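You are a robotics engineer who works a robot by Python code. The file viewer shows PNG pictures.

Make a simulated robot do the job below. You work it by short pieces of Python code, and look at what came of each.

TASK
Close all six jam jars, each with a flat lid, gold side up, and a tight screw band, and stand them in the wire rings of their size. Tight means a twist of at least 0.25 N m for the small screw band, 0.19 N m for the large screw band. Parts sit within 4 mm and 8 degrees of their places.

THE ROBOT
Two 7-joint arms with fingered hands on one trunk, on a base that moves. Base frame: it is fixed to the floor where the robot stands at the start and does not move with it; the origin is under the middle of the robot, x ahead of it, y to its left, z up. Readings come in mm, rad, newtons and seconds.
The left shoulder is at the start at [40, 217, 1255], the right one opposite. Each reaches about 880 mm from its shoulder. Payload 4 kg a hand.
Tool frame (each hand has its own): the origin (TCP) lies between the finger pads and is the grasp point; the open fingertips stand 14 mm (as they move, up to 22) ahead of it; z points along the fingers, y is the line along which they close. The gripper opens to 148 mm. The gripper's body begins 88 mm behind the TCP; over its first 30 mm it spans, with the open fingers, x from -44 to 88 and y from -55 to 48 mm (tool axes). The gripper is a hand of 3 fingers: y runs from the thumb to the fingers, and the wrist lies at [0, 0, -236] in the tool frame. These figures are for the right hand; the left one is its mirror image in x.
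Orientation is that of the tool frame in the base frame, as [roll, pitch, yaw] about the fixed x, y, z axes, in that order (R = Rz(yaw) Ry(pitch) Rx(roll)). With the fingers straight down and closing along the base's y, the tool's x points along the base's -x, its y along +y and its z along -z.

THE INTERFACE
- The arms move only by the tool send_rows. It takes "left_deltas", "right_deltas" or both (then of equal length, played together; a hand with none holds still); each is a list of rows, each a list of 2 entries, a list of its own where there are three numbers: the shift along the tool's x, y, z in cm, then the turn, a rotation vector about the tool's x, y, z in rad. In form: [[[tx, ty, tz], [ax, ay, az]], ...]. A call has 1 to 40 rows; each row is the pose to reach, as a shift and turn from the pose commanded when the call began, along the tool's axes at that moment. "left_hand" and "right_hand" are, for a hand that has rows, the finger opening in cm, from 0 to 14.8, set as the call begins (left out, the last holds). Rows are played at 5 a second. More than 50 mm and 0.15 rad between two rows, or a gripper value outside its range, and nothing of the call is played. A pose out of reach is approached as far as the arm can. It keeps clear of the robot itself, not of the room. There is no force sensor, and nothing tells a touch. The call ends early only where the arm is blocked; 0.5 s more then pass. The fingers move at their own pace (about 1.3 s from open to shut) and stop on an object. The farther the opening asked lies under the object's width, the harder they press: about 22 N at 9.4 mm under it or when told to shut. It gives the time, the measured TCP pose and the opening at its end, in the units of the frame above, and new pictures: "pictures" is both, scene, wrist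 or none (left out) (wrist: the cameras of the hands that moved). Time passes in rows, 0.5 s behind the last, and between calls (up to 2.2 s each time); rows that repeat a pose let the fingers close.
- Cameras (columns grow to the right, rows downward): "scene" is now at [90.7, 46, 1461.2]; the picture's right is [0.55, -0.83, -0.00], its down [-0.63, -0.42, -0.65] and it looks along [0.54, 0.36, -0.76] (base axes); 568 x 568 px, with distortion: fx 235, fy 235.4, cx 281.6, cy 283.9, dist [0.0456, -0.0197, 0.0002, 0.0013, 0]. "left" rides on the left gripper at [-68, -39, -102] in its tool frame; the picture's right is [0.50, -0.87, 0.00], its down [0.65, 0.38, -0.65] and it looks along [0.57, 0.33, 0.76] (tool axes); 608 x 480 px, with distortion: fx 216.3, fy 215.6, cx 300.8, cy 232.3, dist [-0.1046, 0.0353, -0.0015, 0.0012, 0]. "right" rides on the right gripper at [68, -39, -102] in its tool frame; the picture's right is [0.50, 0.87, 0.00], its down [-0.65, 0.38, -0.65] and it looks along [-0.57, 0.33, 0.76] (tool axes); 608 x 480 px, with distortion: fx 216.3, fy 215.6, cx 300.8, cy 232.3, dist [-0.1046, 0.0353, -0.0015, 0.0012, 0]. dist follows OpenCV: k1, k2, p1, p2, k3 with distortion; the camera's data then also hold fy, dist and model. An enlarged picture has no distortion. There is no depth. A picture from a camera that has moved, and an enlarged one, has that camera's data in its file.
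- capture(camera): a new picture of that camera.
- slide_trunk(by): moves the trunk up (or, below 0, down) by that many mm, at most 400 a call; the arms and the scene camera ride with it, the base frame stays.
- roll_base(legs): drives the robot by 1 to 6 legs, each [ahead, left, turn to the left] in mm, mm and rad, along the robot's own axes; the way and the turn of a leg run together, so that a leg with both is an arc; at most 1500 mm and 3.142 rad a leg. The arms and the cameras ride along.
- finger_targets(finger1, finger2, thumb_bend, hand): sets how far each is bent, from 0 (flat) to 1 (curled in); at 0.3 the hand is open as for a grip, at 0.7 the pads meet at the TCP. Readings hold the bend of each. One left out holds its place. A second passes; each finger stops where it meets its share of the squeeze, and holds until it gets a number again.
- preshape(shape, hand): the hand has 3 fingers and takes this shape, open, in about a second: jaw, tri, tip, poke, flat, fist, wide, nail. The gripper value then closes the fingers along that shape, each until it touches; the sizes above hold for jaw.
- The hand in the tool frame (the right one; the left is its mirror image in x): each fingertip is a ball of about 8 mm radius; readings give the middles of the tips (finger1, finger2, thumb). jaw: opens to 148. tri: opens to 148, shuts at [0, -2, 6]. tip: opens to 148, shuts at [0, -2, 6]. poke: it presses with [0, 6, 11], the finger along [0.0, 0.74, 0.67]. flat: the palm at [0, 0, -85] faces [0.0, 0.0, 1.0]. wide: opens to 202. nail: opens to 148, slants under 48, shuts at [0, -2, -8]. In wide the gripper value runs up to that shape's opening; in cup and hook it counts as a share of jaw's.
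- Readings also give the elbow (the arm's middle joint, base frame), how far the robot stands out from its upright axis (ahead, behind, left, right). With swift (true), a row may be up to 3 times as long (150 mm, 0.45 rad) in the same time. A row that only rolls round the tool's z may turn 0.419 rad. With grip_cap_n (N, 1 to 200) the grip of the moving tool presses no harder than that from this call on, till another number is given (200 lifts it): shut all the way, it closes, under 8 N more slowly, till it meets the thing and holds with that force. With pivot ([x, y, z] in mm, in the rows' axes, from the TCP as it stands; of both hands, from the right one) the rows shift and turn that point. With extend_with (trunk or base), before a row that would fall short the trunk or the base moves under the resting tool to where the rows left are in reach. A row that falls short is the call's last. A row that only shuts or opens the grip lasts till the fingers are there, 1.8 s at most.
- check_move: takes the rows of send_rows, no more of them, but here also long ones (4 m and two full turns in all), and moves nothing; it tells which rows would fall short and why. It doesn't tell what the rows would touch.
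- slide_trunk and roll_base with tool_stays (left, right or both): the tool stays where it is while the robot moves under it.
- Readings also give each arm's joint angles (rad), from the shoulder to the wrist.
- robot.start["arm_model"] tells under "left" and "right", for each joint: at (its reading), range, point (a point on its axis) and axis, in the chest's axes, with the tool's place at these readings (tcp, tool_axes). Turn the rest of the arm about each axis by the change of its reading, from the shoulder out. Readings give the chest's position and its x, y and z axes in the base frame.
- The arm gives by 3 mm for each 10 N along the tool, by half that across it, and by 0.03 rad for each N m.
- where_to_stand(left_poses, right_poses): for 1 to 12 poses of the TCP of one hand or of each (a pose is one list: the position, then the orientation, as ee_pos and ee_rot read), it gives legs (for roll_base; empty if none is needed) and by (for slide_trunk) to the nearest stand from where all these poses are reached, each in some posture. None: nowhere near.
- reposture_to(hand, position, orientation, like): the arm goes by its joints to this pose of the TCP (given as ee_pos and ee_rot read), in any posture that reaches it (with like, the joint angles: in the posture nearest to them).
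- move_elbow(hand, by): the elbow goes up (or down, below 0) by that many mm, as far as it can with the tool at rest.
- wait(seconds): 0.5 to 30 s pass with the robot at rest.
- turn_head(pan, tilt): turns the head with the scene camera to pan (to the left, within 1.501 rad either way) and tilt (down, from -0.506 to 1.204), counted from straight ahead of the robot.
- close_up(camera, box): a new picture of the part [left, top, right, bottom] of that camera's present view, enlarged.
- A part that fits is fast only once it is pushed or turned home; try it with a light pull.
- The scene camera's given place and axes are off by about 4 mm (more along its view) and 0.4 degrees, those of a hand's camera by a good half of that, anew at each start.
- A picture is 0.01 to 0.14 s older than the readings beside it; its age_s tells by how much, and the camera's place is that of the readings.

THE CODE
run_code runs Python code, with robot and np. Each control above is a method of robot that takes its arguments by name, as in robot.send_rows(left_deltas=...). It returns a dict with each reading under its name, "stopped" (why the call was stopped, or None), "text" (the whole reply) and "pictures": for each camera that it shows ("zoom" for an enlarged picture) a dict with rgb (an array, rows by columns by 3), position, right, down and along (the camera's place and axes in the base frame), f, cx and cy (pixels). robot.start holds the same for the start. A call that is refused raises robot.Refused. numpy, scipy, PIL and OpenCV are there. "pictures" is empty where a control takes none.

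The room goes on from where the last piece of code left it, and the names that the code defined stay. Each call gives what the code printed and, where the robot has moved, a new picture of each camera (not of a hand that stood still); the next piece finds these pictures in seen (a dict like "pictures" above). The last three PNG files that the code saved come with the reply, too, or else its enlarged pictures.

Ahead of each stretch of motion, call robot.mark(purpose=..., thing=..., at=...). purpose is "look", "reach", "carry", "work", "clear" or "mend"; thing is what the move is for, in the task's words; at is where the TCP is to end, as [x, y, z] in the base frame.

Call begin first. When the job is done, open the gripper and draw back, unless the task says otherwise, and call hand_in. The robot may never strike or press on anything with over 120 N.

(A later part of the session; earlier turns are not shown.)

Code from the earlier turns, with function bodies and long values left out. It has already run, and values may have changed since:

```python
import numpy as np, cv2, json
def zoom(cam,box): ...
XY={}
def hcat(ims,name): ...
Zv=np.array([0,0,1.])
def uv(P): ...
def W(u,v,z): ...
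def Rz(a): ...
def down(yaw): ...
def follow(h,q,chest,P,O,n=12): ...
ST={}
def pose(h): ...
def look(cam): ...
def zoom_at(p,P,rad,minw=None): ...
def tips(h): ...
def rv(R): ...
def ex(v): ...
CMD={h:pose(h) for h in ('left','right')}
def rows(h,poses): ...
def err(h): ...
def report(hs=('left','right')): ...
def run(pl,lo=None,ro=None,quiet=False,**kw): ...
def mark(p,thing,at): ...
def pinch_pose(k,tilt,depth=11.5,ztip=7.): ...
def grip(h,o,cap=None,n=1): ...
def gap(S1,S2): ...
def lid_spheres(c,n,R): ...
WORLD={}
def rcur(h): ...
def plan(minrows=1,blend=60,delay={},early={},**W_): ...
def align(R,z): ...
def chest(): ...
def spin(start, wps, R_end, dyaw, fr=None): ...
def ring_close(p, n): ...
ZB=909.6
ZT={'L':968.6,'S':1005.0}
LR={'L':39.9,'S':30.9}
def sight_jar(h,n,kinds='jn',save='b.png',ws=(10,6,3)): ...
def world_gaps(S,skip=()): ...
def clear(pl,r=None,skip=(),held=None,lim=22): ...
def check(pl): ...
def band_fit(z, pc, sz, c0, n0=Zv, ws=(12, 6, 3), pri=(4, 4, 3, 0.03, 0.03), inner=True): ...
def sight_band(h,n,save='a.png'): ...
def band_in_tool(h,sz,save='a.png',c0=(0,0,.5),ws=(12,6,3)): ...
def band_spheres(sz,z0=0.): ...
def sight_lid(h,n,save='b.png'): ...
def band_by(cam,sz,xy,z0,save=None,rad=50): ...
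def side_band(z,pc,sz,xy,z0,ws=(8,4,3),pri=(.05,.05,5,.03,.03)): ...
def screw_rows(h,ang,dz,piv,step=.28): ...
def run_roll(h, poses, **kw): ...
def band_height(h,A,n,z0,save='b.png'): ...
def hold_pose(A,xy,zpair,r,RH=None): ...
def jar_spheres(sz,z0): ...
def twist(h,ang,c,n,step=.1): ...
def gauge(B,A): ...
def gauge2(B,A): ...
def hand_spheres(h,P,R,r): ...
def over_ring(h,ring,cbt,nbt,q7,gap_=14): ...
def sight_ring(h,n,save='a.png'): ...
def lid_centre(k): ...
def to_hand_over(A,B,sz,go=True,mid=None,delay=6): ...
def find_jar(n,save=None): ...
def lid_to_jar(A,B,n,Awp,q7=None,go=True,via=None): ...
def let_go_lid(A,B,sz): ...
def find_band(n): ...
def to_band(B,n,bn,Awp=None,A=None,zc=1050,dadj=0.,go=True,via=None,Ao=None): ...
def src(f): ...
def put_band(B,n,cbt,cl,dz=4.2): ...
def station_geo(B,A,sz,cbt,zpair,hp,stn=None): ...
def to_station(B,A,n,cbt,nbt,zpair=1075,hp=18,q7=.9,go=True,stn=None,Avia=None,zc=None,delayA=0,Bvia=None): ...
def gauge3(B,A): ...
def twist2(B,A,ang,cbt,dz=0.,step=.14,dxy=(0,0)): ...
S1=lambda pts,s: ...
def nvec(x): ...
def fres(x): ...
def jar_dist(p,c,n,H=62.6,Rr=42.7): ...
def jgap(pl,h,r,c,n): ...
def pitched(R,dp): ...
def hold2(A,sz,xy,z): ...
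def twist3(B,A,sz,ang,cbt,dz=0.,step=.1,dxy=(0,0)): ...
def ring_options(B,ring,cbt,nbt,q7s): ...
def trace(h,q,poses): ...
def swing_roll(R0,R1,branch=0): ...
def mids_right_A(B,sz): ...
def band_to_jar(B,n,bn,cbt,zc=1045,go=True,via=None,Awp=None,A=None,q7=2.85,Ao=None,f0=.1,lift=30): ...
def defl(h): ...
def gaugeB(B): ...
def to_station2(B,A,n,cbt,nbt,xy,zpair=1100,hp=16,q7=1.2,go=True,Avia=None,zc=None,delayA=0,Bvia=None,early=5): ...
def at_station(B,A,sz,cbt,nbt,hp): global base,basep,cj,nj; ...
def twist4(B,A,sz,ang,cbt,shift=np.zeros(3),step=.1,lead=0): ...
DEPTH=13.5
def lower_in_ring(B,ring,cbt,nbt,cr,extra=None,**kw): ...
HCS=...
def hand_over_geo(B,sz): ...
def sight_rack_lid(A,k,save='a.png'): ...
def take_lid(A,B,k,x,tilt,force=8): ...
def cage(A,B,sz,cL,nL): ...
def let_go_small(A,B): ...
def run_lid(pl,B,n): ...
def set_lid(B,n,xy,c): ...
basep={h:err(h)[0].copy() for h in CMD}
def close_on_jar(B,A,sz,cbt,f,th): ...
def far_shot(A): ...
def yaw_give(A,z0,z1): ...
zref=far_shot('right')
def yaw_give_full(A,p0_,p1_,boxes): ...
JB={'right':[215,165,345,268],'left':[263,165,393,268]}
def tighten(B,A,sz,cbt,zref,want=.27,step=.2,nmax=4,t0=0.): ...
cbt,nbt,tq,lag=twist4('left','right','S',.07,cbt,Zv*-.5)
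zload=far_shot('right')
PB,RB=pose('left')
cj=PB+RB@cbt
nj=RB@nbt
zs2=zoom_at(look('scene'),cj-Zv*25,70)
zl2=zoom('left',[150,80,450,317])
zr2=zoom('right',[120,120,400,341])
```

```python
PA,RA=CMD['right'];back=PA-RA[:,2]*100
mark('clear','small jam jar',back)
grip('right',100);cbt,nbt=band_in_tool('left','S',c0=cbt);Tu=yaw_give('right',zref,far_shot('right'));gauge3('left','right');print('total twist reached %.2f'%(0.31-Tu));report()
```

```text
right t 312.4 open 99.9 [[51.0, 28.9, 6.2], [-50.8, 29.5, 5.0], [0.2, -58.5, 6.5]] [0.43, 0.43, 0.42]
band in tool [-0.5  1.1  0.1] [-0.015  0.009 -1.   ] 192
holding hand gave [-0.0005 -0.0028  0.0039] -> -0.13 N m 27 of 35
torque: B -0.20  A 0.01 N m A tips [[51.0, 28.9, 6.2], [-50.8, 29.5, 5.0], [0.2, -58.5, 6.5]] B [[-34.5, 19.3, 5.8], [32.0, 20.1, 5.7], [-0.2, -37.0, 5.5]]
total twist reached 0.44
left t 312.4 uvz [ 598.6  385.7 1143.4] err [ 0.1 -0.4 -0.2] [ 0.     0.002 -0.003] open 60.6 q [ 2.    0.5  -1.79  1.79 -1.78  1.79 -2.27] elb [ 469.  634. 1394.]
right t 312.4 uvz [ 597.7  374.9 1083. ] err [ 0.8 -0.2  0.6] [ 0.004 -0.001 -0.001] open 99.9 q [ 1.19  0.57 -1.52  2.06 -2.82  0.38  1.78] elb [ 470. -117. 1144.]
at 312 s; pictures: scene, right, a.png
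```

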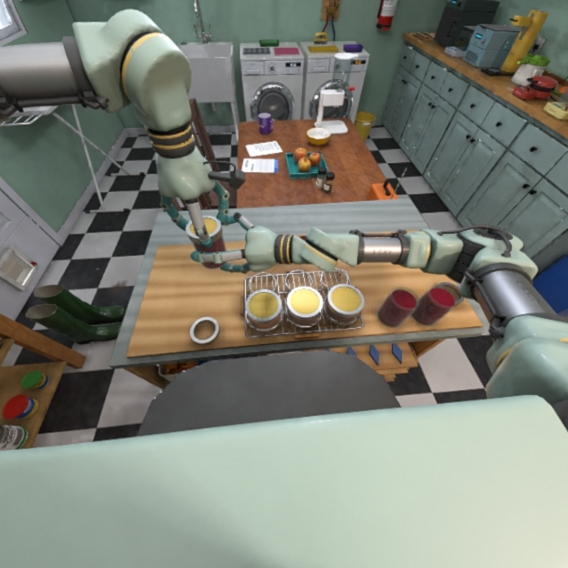

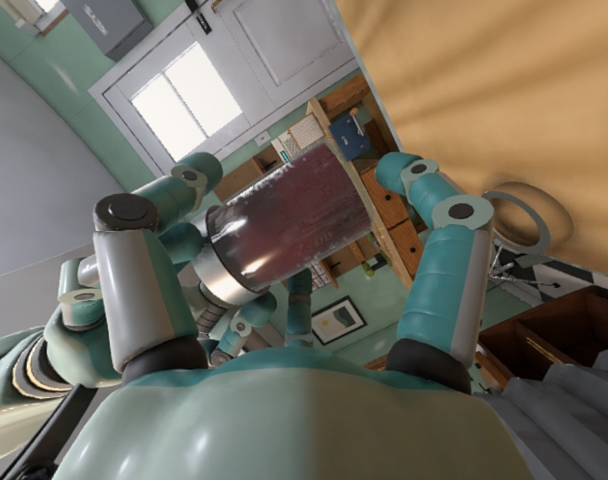

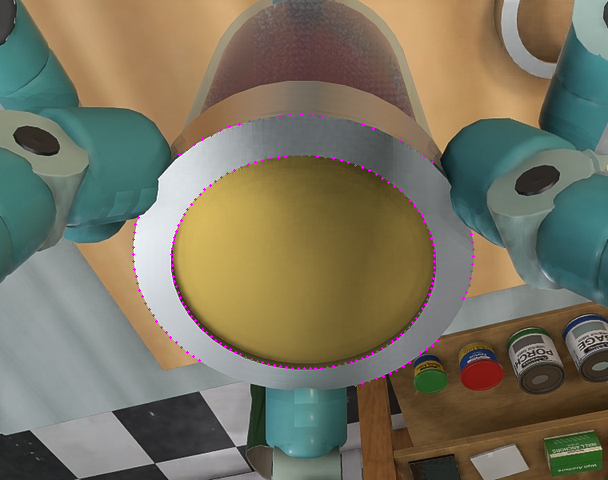

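```python
Pp,Rp=pinch_pose(2,.5,depth=DEPTH,ztip=6);pre=Pp-Rp[:,2]*40
for q7 in (-2.4,-2.1,-1.8,-1.5,-1.2,-.9):
    Pr,Re,dy=over_ring('left','rS1',cbt,nbt,q7);Rf=Rz(dy)@Re;w=rv(Rp@Rf.T)
    q,e,el=follow('left',np.array(ST['left_joint angles']),chest(),Pr,Rf);q2,e2,el=follow('left',q,chest(),pre,Rp)
    print(q7,round(dy,2),'turn to pinch',w.round(2),q2.round(2),round(e2,1))
# sweep clearance between the two tall jars, as they stand and after a shift
for sh in (W(0,0,0),W(8,18,0),W(14,22,0)):
    g=min(world_gaps(hand_spheres('right',np.r_[XY['jS2'],1007]+sh,down(a),39),('jS2','board'))['jS3'] for a in np.arange(0,2.1,.1));print(uv(sh),round(g,1))
R0R=align(RA,-Zv);Pj=np.r_[XY['jS2'],ZT['S']-1.5]
for a in np.arange(-1.6,1.7,.4):
    R_=Rz(a)@R0R;g=world_gaps(hand_spheres('right',Pj,R_,48),('jS2',));k=min(g,key=g.get)
    q,e,el=follow('right',np.array(ST['right_joint angles']),chest(),Pj+Zv*35,R_);print(round(a,1),k,round(g[k],1),q.round(2),np.round(e,2))
RA_,HC_,RB_,lidA_=hand_over_geo('right','S');print('turn to hand-over from a=0',rv(RB_@R0R.T).round(2))
```

```text
-2.4 -0.37 turn to pinch [-0.3  -0.46  1.69] [ 1.55  0.15 -1.72  1.6  -2.6   1.65 -0.53] 0.0
-2.1 -0.07 turn to pinch [-0.22 -0.48  1.4 ] [ 1.56  0.15 -1.74  1.6  -2.58  1.63 -0.51] 0.0
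-1.8 0.23 turn to pinch [-0.14 -0.49  1.11] [ 1.58  0.15 -1.76  1.6  -2.56  1.61 -0.49] 0.0
-1.5 0.53 turn to pinch [-0.06 -0.5   0.81] [ 1.59  0.14 -1.78  1.6  -2.54  1.58 -0.48] 0.0
-1.2 0.83 turn to pinch [ 0.01 -0.49  0.52] [ 1.61  0.14 -1.8   1.6  -2.52  1.56 -0.46] 0.0
-0.9 1.13 turn to pinch [ 0.09 -0.48  0.22] [ 1.62  0.14 -1.82  1.6  -2.5   1.54 -0.44] 0.0
[0. 0.] 3.4
[ 8. 18.] 18.9
[14. 22.] 22.8
-1.6 jS3 -2.6 [ 1.66  1.2  -1.62  2.31 -2.15  1.91  1.89] 0.02
-1.2 jS3 12.5 [ 1.99  1.17 -2.03  2.31 -2.02  1.69  1.58] 0.02
-0.8 J1 32.7 [ 2.3   1.06 -2.45  2.31 -1.86  1.41  1.27] 0.01
-0.4 jS3 17.0 [ 2.38  1.01 -2.57  2.31 -1.81  1.31  0.9 ] 0.0
-0.0 jS3 -0.4 [ 2.38  1.01 -2.57  2.31 -1.81  1.31  0.49] 0.0
0.4 jS3 -4.0 [ 2.89  0.17 -2.57  2.51 -2.86 -0.19  2.12] 409.4
0.8 jS3 8.0 [ 2.89  0.17 -2.57  2.51 -2.86 -0.19  1.72] 409.23
1.2 jS3 28.3 [ 2.89  0.17 -2.57  2.51 -2.86 -0.2   1.32] 408.99
1.6 jS3 21.9 [ 2.89  0.17 -2.57  2.51 -2.86 -0.2   0.93] 408.63
turn to hand-over from a=0 [0.29 0.09 0.64]
at 312 s; pictures: none, as the robot has not moved
```

```python
Pr,Re,dy=over_ring('left','rS1',cbt,nbt,-1.2)
RjR=Rz(-.85)@R0R;hovR=np.r_[XY['jS2'],ZT['S']+34];F,a=swing_roll(RA,RjR);print(a)
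back=PA-RA[:,2]*100+Zv*6
pl=plan(left=spin(CMD['left'],[(Pr+Zv*55+W(0,22,0),30),(Pr,22)],Re,dy),right=[(back,RA,30),(W(530,110,1135),F(.55,.55)),(hovR+W(5,20,60),F(.95,.95)),(hovR,RjR,24)],delay={'left':8},blend=45)
g,ww=clear(pl,held={'left':jar_spheres('S',cbt[2])});ok=check(pl)
print([round(gap(hand_spheres('left',*pl['left'][i],39),hand_spheres('right',*pl['right'][i],58))) for i in range(len(pl['left']))])
print(robot.check_move(right_deltas=rows('right',pl['right']))['text'])
```

```text
0.8500000000000001
N 19 hands (9.6, 0) near {'l:J3': (14.9, 18), 'l:rack': (12.2, 18)}
[9, 9, 21, 43, 65, 85, 95, 104, 113, 120, 126, 135, 147, 160, 176, 189, 194, 195, 196]
every row is in reach
right fingertips at the last pose, as now bent (base frame): [[425.0, 69.0, 1033.0], [457.0, 164.0, 1034.0], [524.0, 87.0, 1033.0]]
at 312 s; pictures: scene
```

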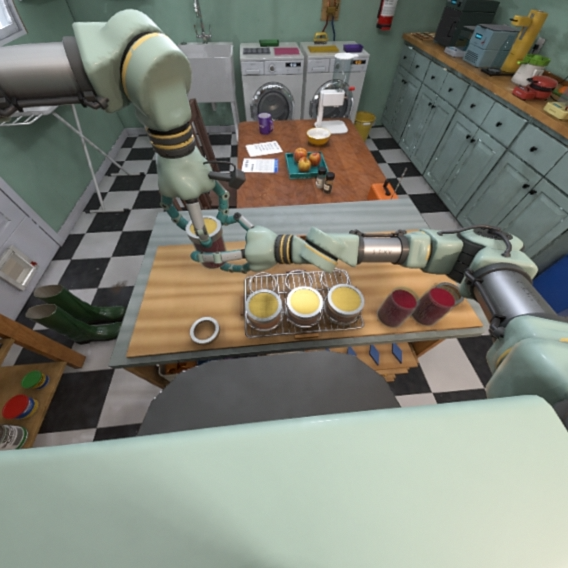

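```python
mark('carry','small jam jar',Pr);run(pl)
cbt,nbt=band_in_tool('left','S',c0=cbt,save='c.png');cr=sight_ring('left','rS1');xyj=sight_jar('right','jS2')
P,R=CMD['left'];print('ring - jar bottom',uv(cr-(P+R@(cbt-nbt*82))).round(1))
```

```text
left t 317.3 uvz [ 596.3  275.  1053. ] err [ 1.4 -2.9  0.5] [-0.001 -0.001 -0.003] open 60.6 q [ 1.77  0.24 -1.74  1.72 -1.94  1.7  -1.18] elb [ 520.  544. 1326.]
right t 317.3 uvz [ 478.3  -43.9 1039.5] err [-1.2  0.9  0.5] [0.008 0.004 0.001] open 100.1 q [ 2.03  1.18 -2.07  2.31 -1.99  1.68  1.23] elb [ 322. -274. 1322.]
band in tool [-0.2  1.3  0.1] [-0.01   0.012 -1.   ] 201
ring [594.7 281.7] shift [-1.2  3. ] 59
jar [480.8 -46.5] shift [ 1.3 -1.6] from hand [ 1.3 -1.6] 78 of 120
ring - jar bottom [-1.2  3.1]
at 317 s; pictures: scene, right, left, c.png, a.png, b.png
```

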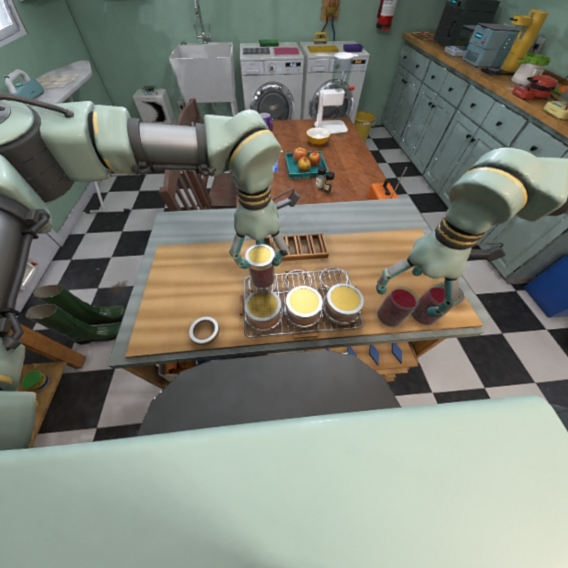

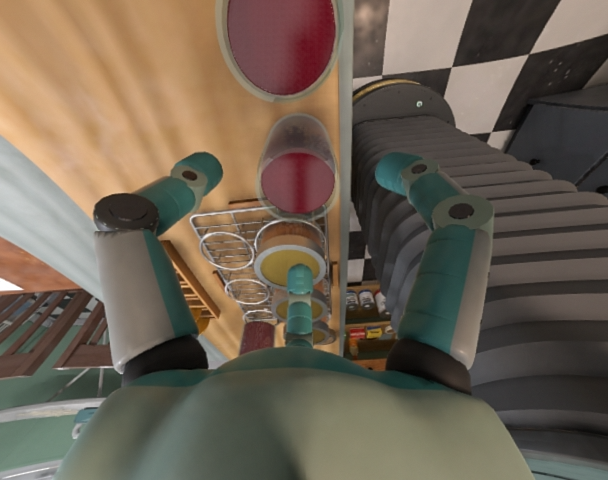

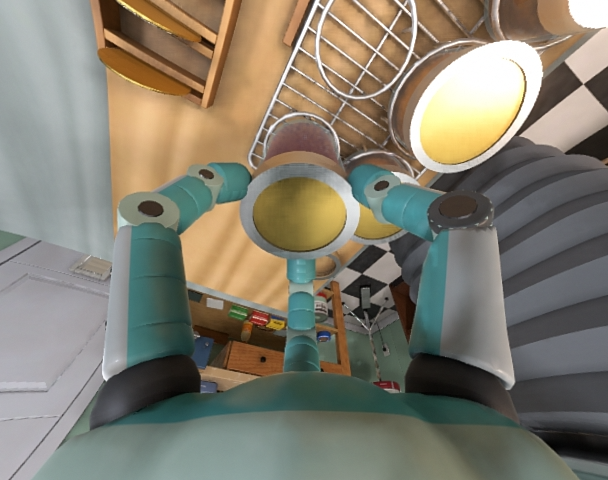

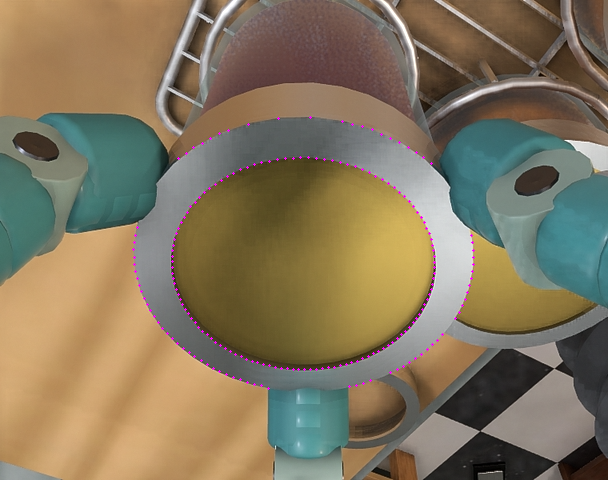

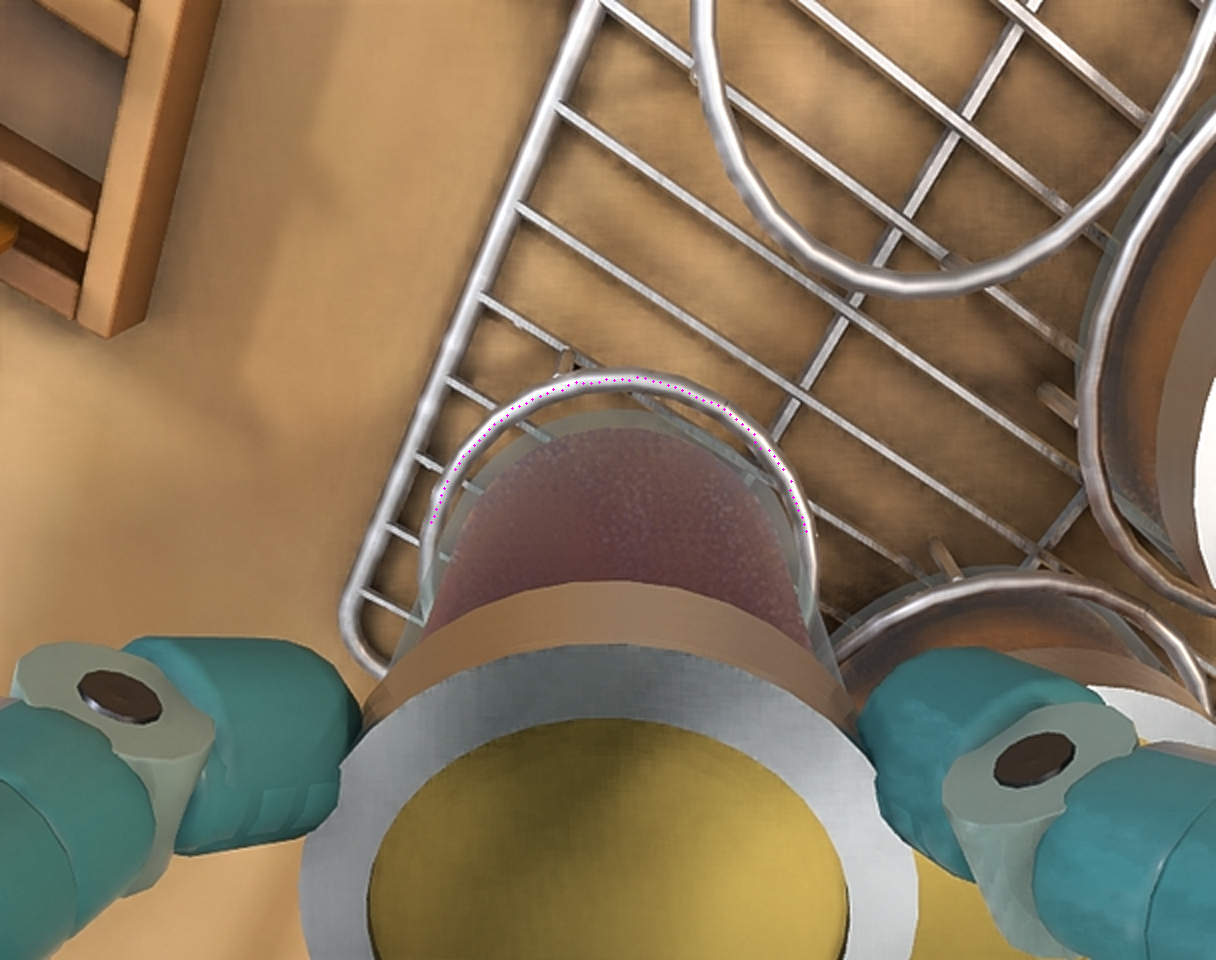

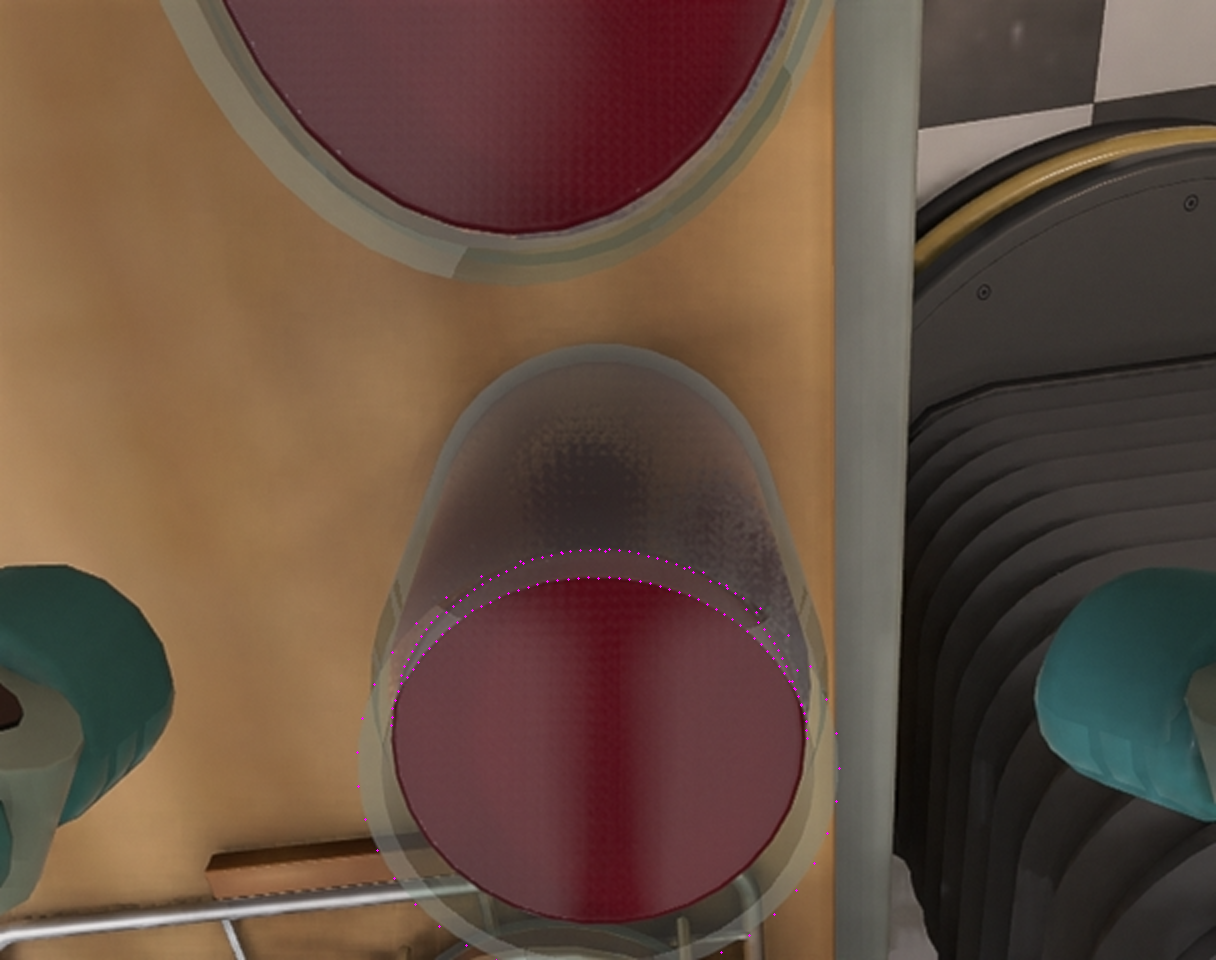

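```python
P,R=CMD['left'];cur=P+R@(cbt-nbt*82);cr2=cur+(cr-cur)*.75
PjR=np.r_[xyj,ZT['S']-1.5]-RjR@np.array([.3,-.8,0]);wj=WORLD.pop('jS2')
cbt,nbt=lower_in_ring('left','rS1',cbt,nbt,cr2,extra={'right':[(PjR,RjR,12)]},ro=82)
```

```text
N 7 hands (197.3, 0) near {}
left t 319.1 uvz [ 593.3  278.5 1014.1] err [-0.7 -1.8  2.1] [-0.001 -0.001 -0.004] open 60.6 q [ 1.7   0.25 -1.78  1.73 -1.99  1.65 -1.14] elb [ 522.  546. 1300.]
right t 319.1 uvz [ 479.   -43.3 1003.5] err [-1.3  2.4  0. ] [0.01  0.003 0.001] open 81.7 q [ 1.93  1.17 -2.08  2.31 -2.06  1.6   1.28] elb [ 331. -275. 1303.]
band in tool [-0.3  1.2 -0.1] [-0.011  0.012 -1.   ] 193
band top 1014.2 expected 1013.9
at 319 s; pictures: scene, right, left, a.png, b.png
```

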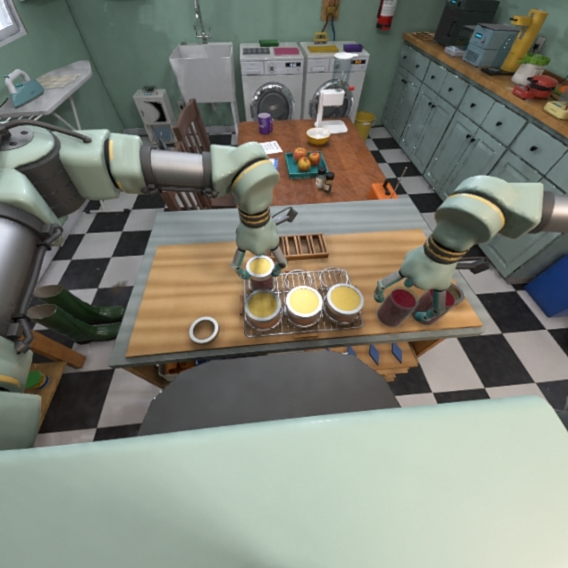

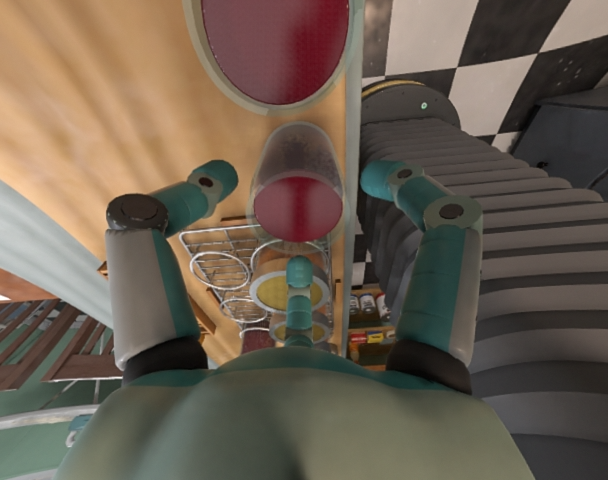

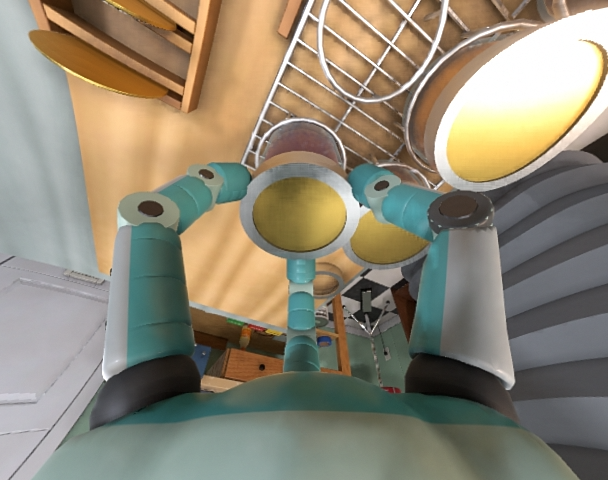

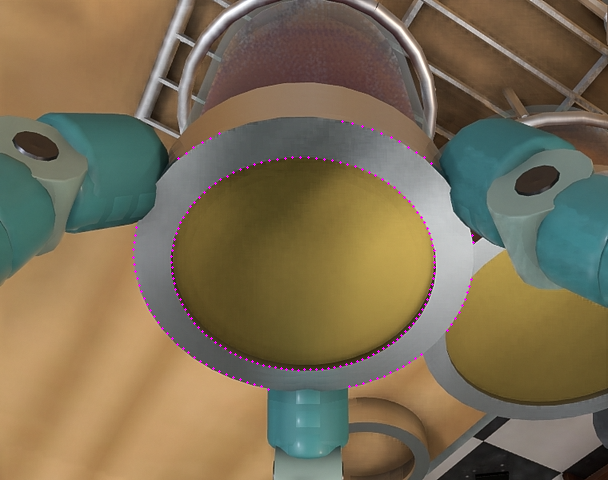

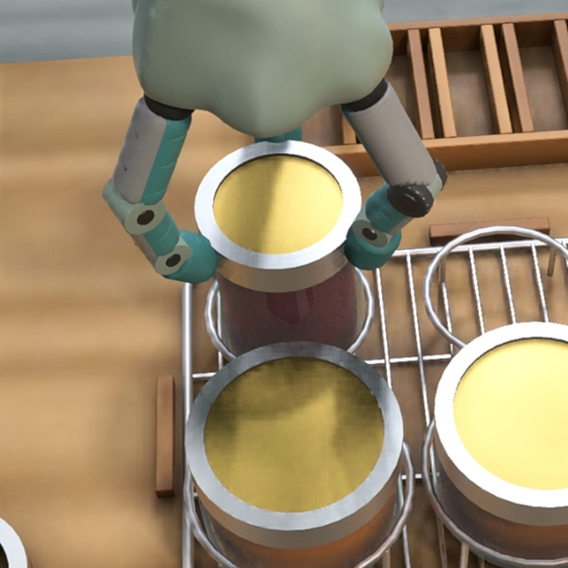

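```python
mark('clear','small jam jar',CMD['left'][0]+Zv*50)
run({h:[CMD[h]] for h in CMD},lo=80,ro=0,grip_cap_n=12,quiet=True);print(ST['time'],ST['right_opening'],ST['right_fingertips'],ST['left_opening'])
WORLD['J4']=(XY['rS1'].copy(),34.4,ZB,1014.5)
assert 48<ST['right_opening']<66 and ST['left_opening']>76
P,R=CMD['left'];PR,RR=CMD['right'];sh=W(10,18,0)
pl=plan(left=[(P+Zv*48,R,20)],right=[(PR+Zv*8+sh*.05,RR,8),(PR+Zv*8+sh,RR,11),(PR-Zv*.8+sh,RR,4.5)],blend=6,early={'left':2})
mark('carry','small jam jar',PR+sh);run(pl)
XY['jS2']=(xyj+sh[:2]);xyj=sight_jar('right','jS2');XY['jS2']=xyj;WORLD['jS2']=(XY['jS2'],32,ZB,1005.)
```

```text
321.7 55.9 [[32.0, 19.0, 5.6], [-28.4, 17.3, 6.3], [-0.3, -35.5, 6.6]] 79.3
left t 323.4 uvz [ 593.6  281.1 1060.7] err [-0.4  0.8  0.7] [-0.001 -0.001 -0.004] open 79.3 q [ 1.78  0.26 -1.74  1.73 -1.93  1.7  -1.18] elb [ 515.  553. 1331.]
right t 323.4 uvz [ 490.3  -25.7 1003.3] err [0.  2.1 0.6] [0.009 0.002 0.001] open 55.8 q [ 1.91  1.1  -2.08  2.29 -2.05  1.56  1.34] elb [ 351. -260. 1311.]
jar [489.9 -29.5] shift [-0.8 -1. ] from hand [-0.4 -1.7] 79 of 117
at 323 s; pictures: scene, right, left, b.png
```

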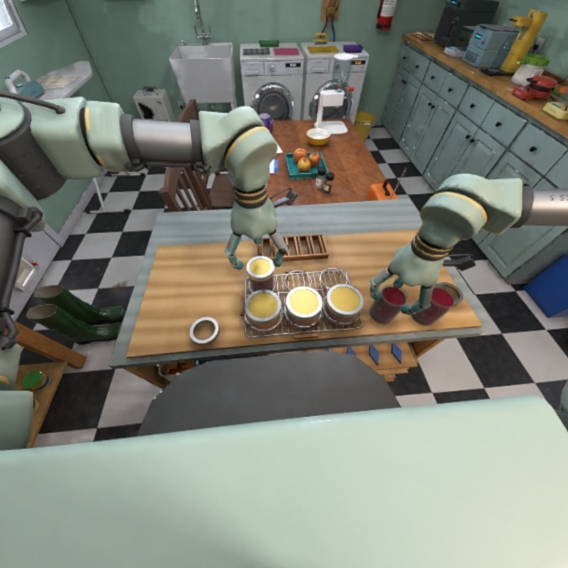

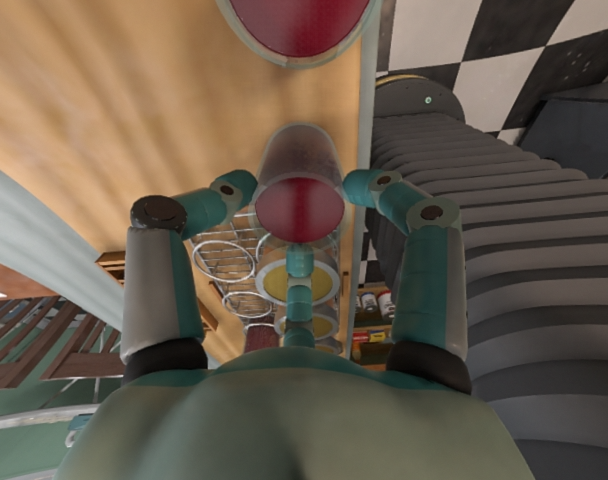

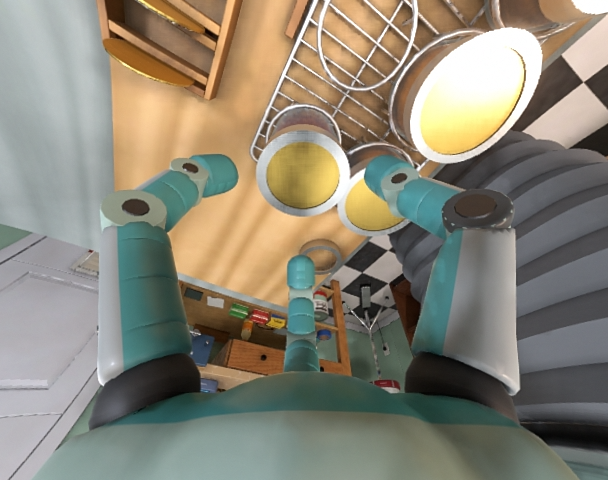

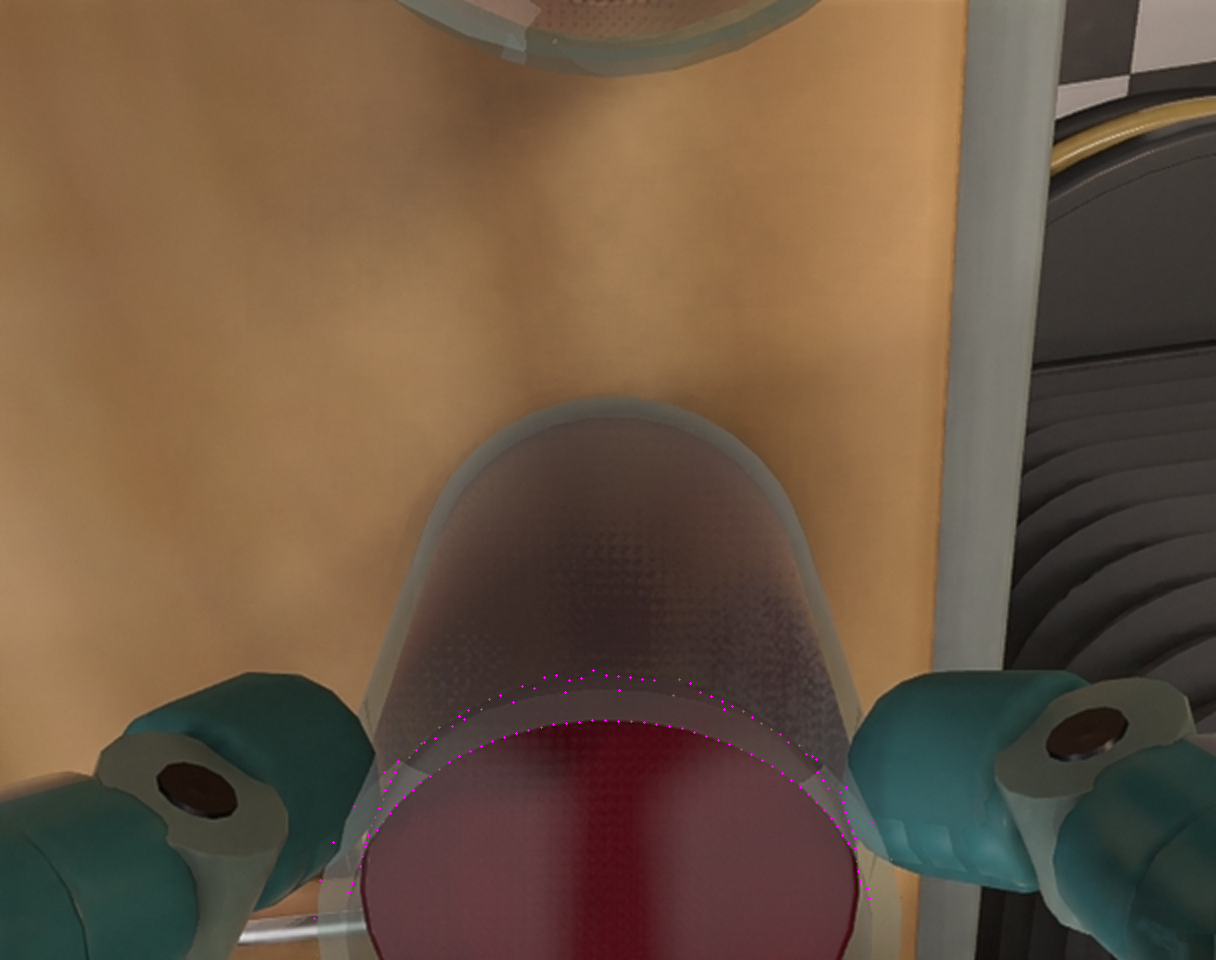

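```python
HCS['right','S']=W(600,110,1105)
RA,HC,RB,lidA=hand_over_geo('right','S');waitR=W(570,5,1165)
PR,RR=CMD['right'];P,R=CMD['left']
pl=plan(left=[(W(680,255,1068),ex(rv(Rp@R.T)*.8)@R),(pre,Rp,18)],right=[(PR+Zv*50,RR,22),(waitR,RB)],delay={'right':5},blend=35)
g,ww=clear(pl,r={'left':40,'right':46},skip=('jS2',));ok=check(pl);assert ok and g>10 and min([v[0] for v in ww.values()]+[99])>4
mark('reach','small flat lid',Pp);run(pl,lo=26,ro=75.8,grip_cap_n=200);print(ST['left_fingertips'],ST['right_fingertips'])
z,pc,c0,n=sight_rack_lid('left',2);find_jar('jS2')
```

```text
N 21 hands (137.4, 20) near {'r:J1': (18.0, 0), 'l:J4': (-3.5, 19)}
Traceback (most recent call last):
  File "code187", line 5, in <module>
    g,ww=clear(pl,r={'left':40,'right':46},skip=('jS2',));ok=check(pl);assert ok and g>10 and min([v[0] for v in ww.values()]+[99])>4
                                                                              ^^^^^^^^^^^^^^^^^^^^^^^^^^^^^^^^^^^^^^^^^^^^^^^^^^^^^^^
AssertionError
at 323 s; pictures: scene
```

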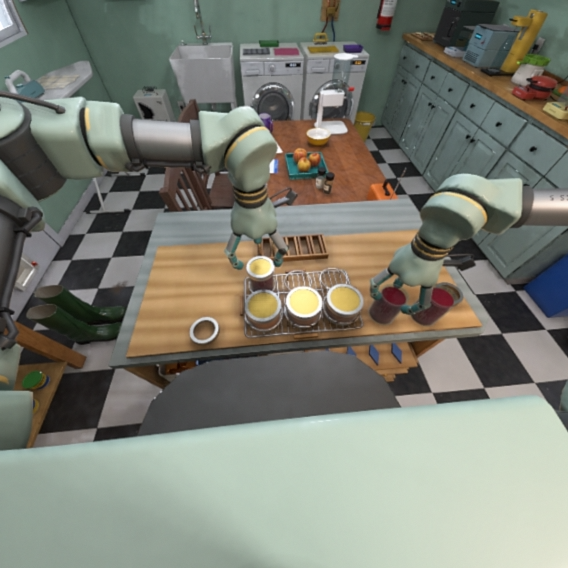

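```python
TILT=.15
Pp,Rp=pinch_pose(2,TILT,depth=DEPTH,ztip=6);pre=Pp-Rp[:,2]*40
pl=plan(left=[(W(715,248,1068),ex(rv(Rp@R.T)*.85)@R),(pre,Rp,18)],right=[(PR+Zv*50,RR,22),(waitR,RB)],delay={'right':5},blend=35)
g,ww=clear(pl,r={'left':40,'right':46},skip=('jS2',));ok=check(pl)
g2=world_gaps(hand_spheres('left',Pp,Rp,21),('lid2',));print({k:round(v,1) for k,v in g2.items() if v<30},check({'left':[(Pp,Rp)]}))
assert ok and g>10 and min([v[0] for v in ww.values()]+[99])>4
mark('reach','small flat lid',Pp);run(pl,lo=26,ro=75.8,grip_cap_n=200);print(ST['left_fingertips'],ST['right_fingertips'])
z,pc,c0,n=sight_rack_lid('left',2);find_jar('jS2')
```

```text
N 21 hands (153.1, 20) near {'r:J1': (18.0, 0)}
{'lid1': 12.5, 'lidrack': 19.3} True
left t 328.0 uvz [ 728.8  241.8 1005.8] err [-0.2 -0.3 -0.2] [0.002 0.004 0.001] open 24.3 q [ 1.64  0.03 -1.77  1.12 -2.04  1.61 -0.96] elb [ 528.  469. 1278.]
right t 328.0 uvz [ 569.7    5.2 1164.8] err [-0.3  0.2 -0.2] [0.005 0.003 0.002] open 75.0 q [ 2.14  0.97 -1.96  1.79 -1.52  1.77 -0.63] elb [ 370. -232. 1374.]
[[-17.4, 11.6, 5.3], [18.2, 10.3, 5.9], [0.3, -21.3, 5.5]] [[39.9, 22.8, 6.1], [-38.7, 22.9, 6.2], [0.0, -45.0, 6.1]]
jS2 by scene [489.4 -27.8] shift [-0.6  1.7] {'j': 50, 'n': 50}
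at 328 s; pictures: scene, right, left, a.png
```

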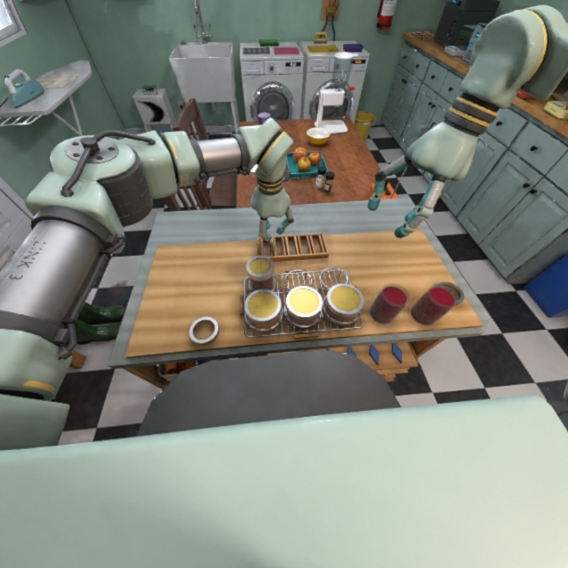

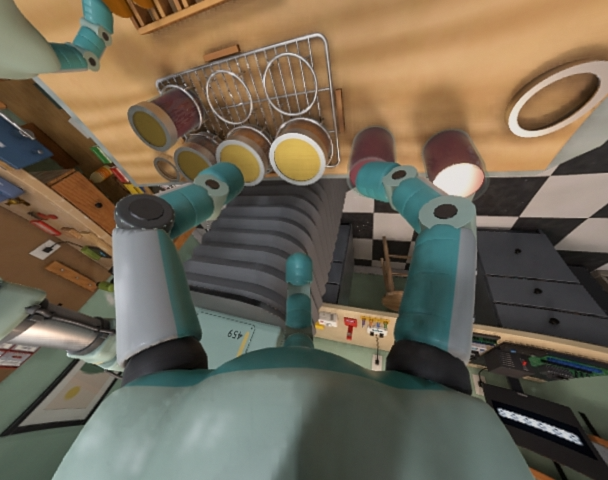

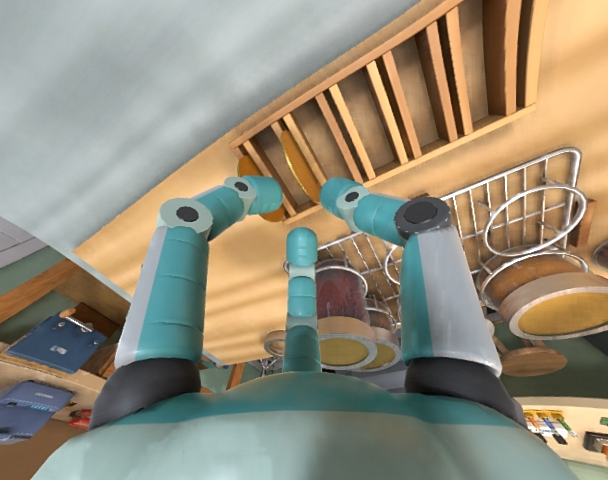

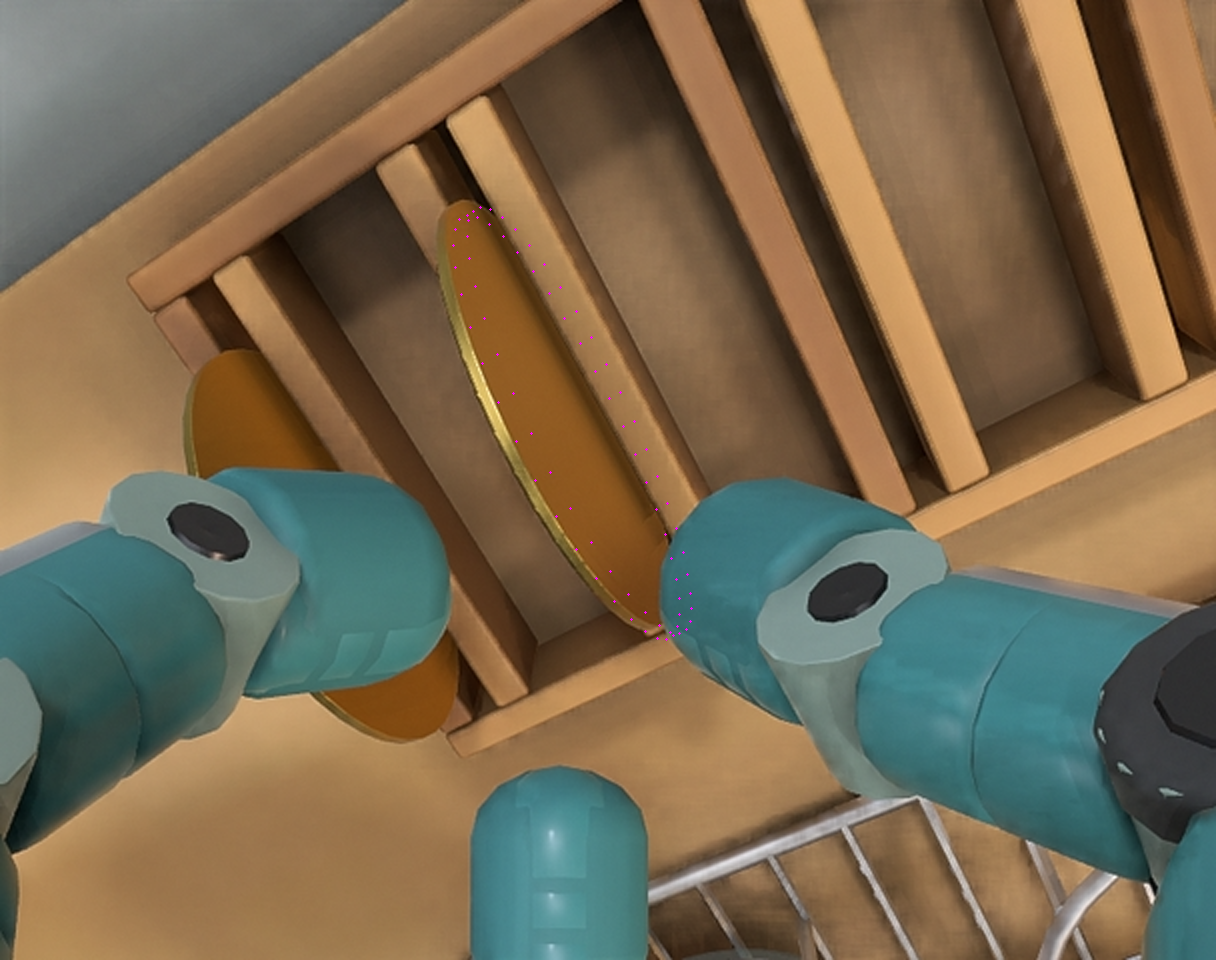

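```python
take_lid('left','right',2,(1.2,1.8,0),TILT)
z=zoom('left',[230,120,380,260]);zs_=zoom_at(look('scene'),lid_centre(2),60);hcat([z['rgb'],zs_['rgb']],'a.png')
P0,R0=CMD['left'];PA=HC-RA@lidA;F,a=swing_roll(R0,RA);print(a)
mid=[(W(690,205,1095),F(.4,.4))]
pl=to_hand_over('left','right','S',go=False,mid=mid,delay=8);print(check(pl))
for i in range(0,len(pl['left']),2):
    P_,R_=pl['left'][i];S=lid_spheres(lidA,[0,1,0],LR['S']);S=np.c_[P_+S[:,:3]@R_.T,S[:,3]]
    print(i,uv(P_).round(),P_[2].round(),uv(pl['right'][i][0]).round(),pl['right'][i][0][2].round(),round(gap(S,hand_spheres('right',*pl['right'][i],46)),1))
```

```text
left t 329.3 uvz [737.3 243.1 966.6] err [ 1.1 -0.8  0.2] [0.002 0.006 0.001] open 24.3 q [ 1.57  0.01 -1.79  1.05 -2.05  1.55 -0.97] elb [ 527.  463. 1254.]
left t 330.7 open 2.6 [[-5.9, 4.5, 5.7], [6.4, 5.1, 5.5], [-0.3, -10.7, 5.7]] [0.7, 0.7, 0.69]
-0.4240651664475294
N 18 hands (28.0, 17) near {'l:lid1': (15.6, 0)}
True
0 [736. 244.] 973.0 [570.   5.] 1165.0 294.1
2 [735. 244.] 996.0 [570.   5.] 1165.0 279.5
4 [721. 241.] 1043.0 [570.   5.] 1165.0 245.4
6 [706. 224.] 1071.0 [570.   5.] 1165.0 211.5
8 [687. 204.] 1091.0 [571.   8.] 1166.0 173.0
10 [655. 180.] 1100.0 [581.  28.] 1173.0 120.9
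12 [622. 155.] 1104.0 [600.  66.] 1187.0 85.7
14 [596. 136.] 1108.0 [607.  89.] 1176.0 59.6
16 [592. 134.] 1108.0 [605.  96.] 1154.0 37.7
at 331 s; pictures: scene, left, a.png
```

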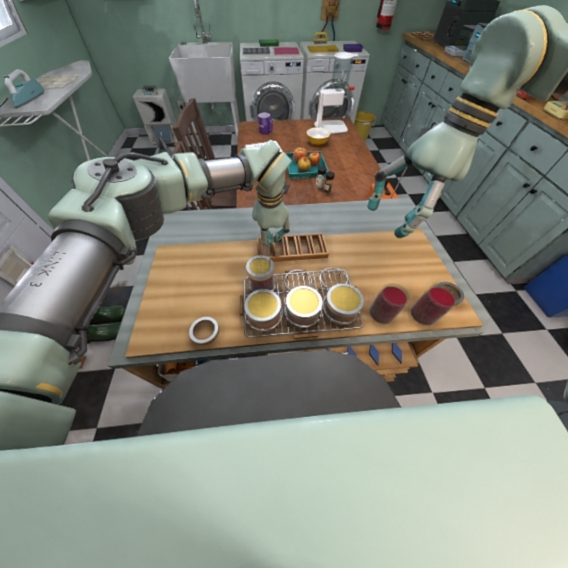

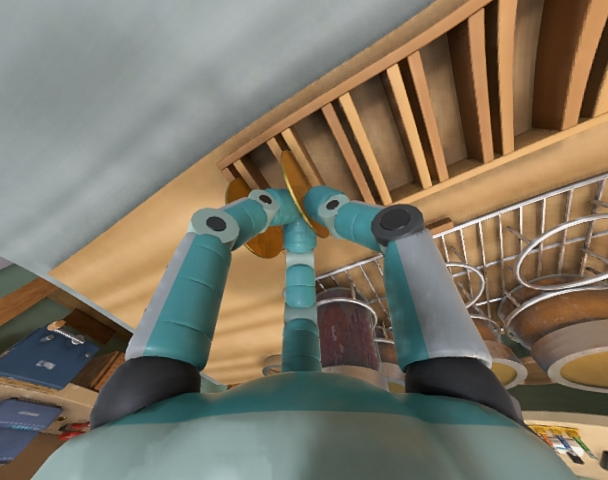

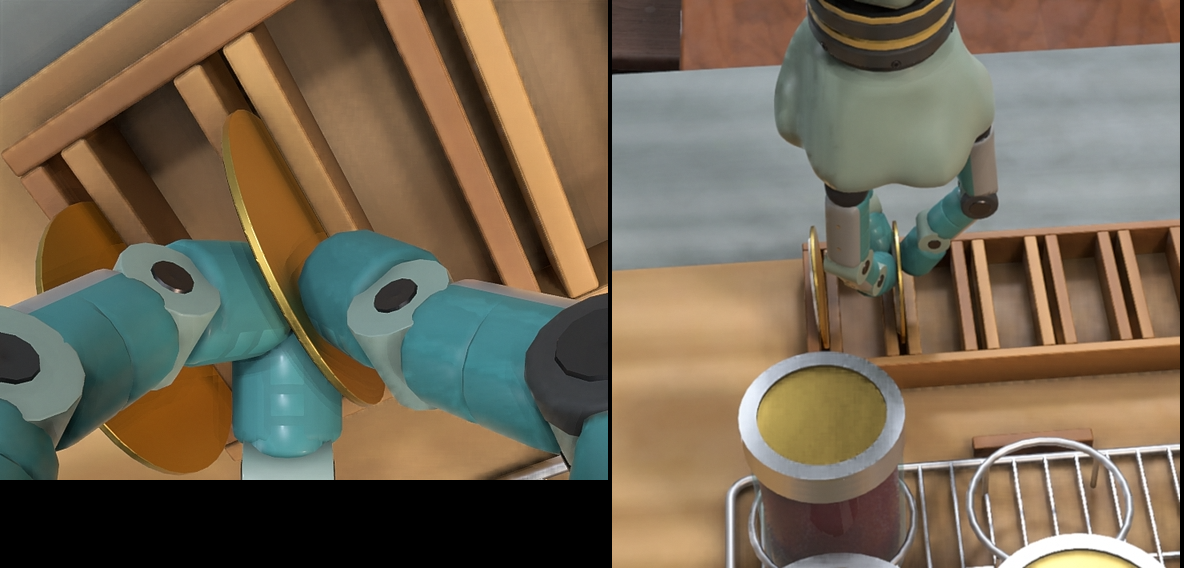

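```python
cL,nL=to_hand_over('left','right','S',mid=mid,delay=8)
print(np.r_[uv(cL),cL[2]].round(1),np.r_[uv(nL),nL[2]].round(3))
```

```text
N 18 hands (28.0, 17) near {'l:lid1': (15.6, 0)}
left t 334.7 uvz [ 591.2  133.2 1107. ] err [-0.9 -0.5 -1.3] [ 0.004  0.004 -0.001] open 3.4 q [ 0.99  0.4  -1.11  2.07 -2.5   0.87  0.06] elb [ 458.  604. 1079.]
right t 334.7 uvz [ 604.6   96.7 1151.2] err [0.1 0.2 0.3] [0.005 0.003 0.002] open 75.0 q [ 2.03  0.74 -1.89  1.71 -1.47  1.62 -0.45] elb [ 427. -172. 1382.]
[[-5.8, 4.0, 5.2], [5.9, 3.7, 4.9], [-0.3, -10.7, 5.7]] 75.0
in A [ 1.5 -2.6 25.7] [ 0.012 -0.998  0.065] 30.76 229 0.45 | B only [-0.   0.8  0.3] 104 0.37
[ 598.3  108.9 1102.9] [ 0.101 -0.343  0.934]
at 335 s; pictures: scene, right, left, a.png
```

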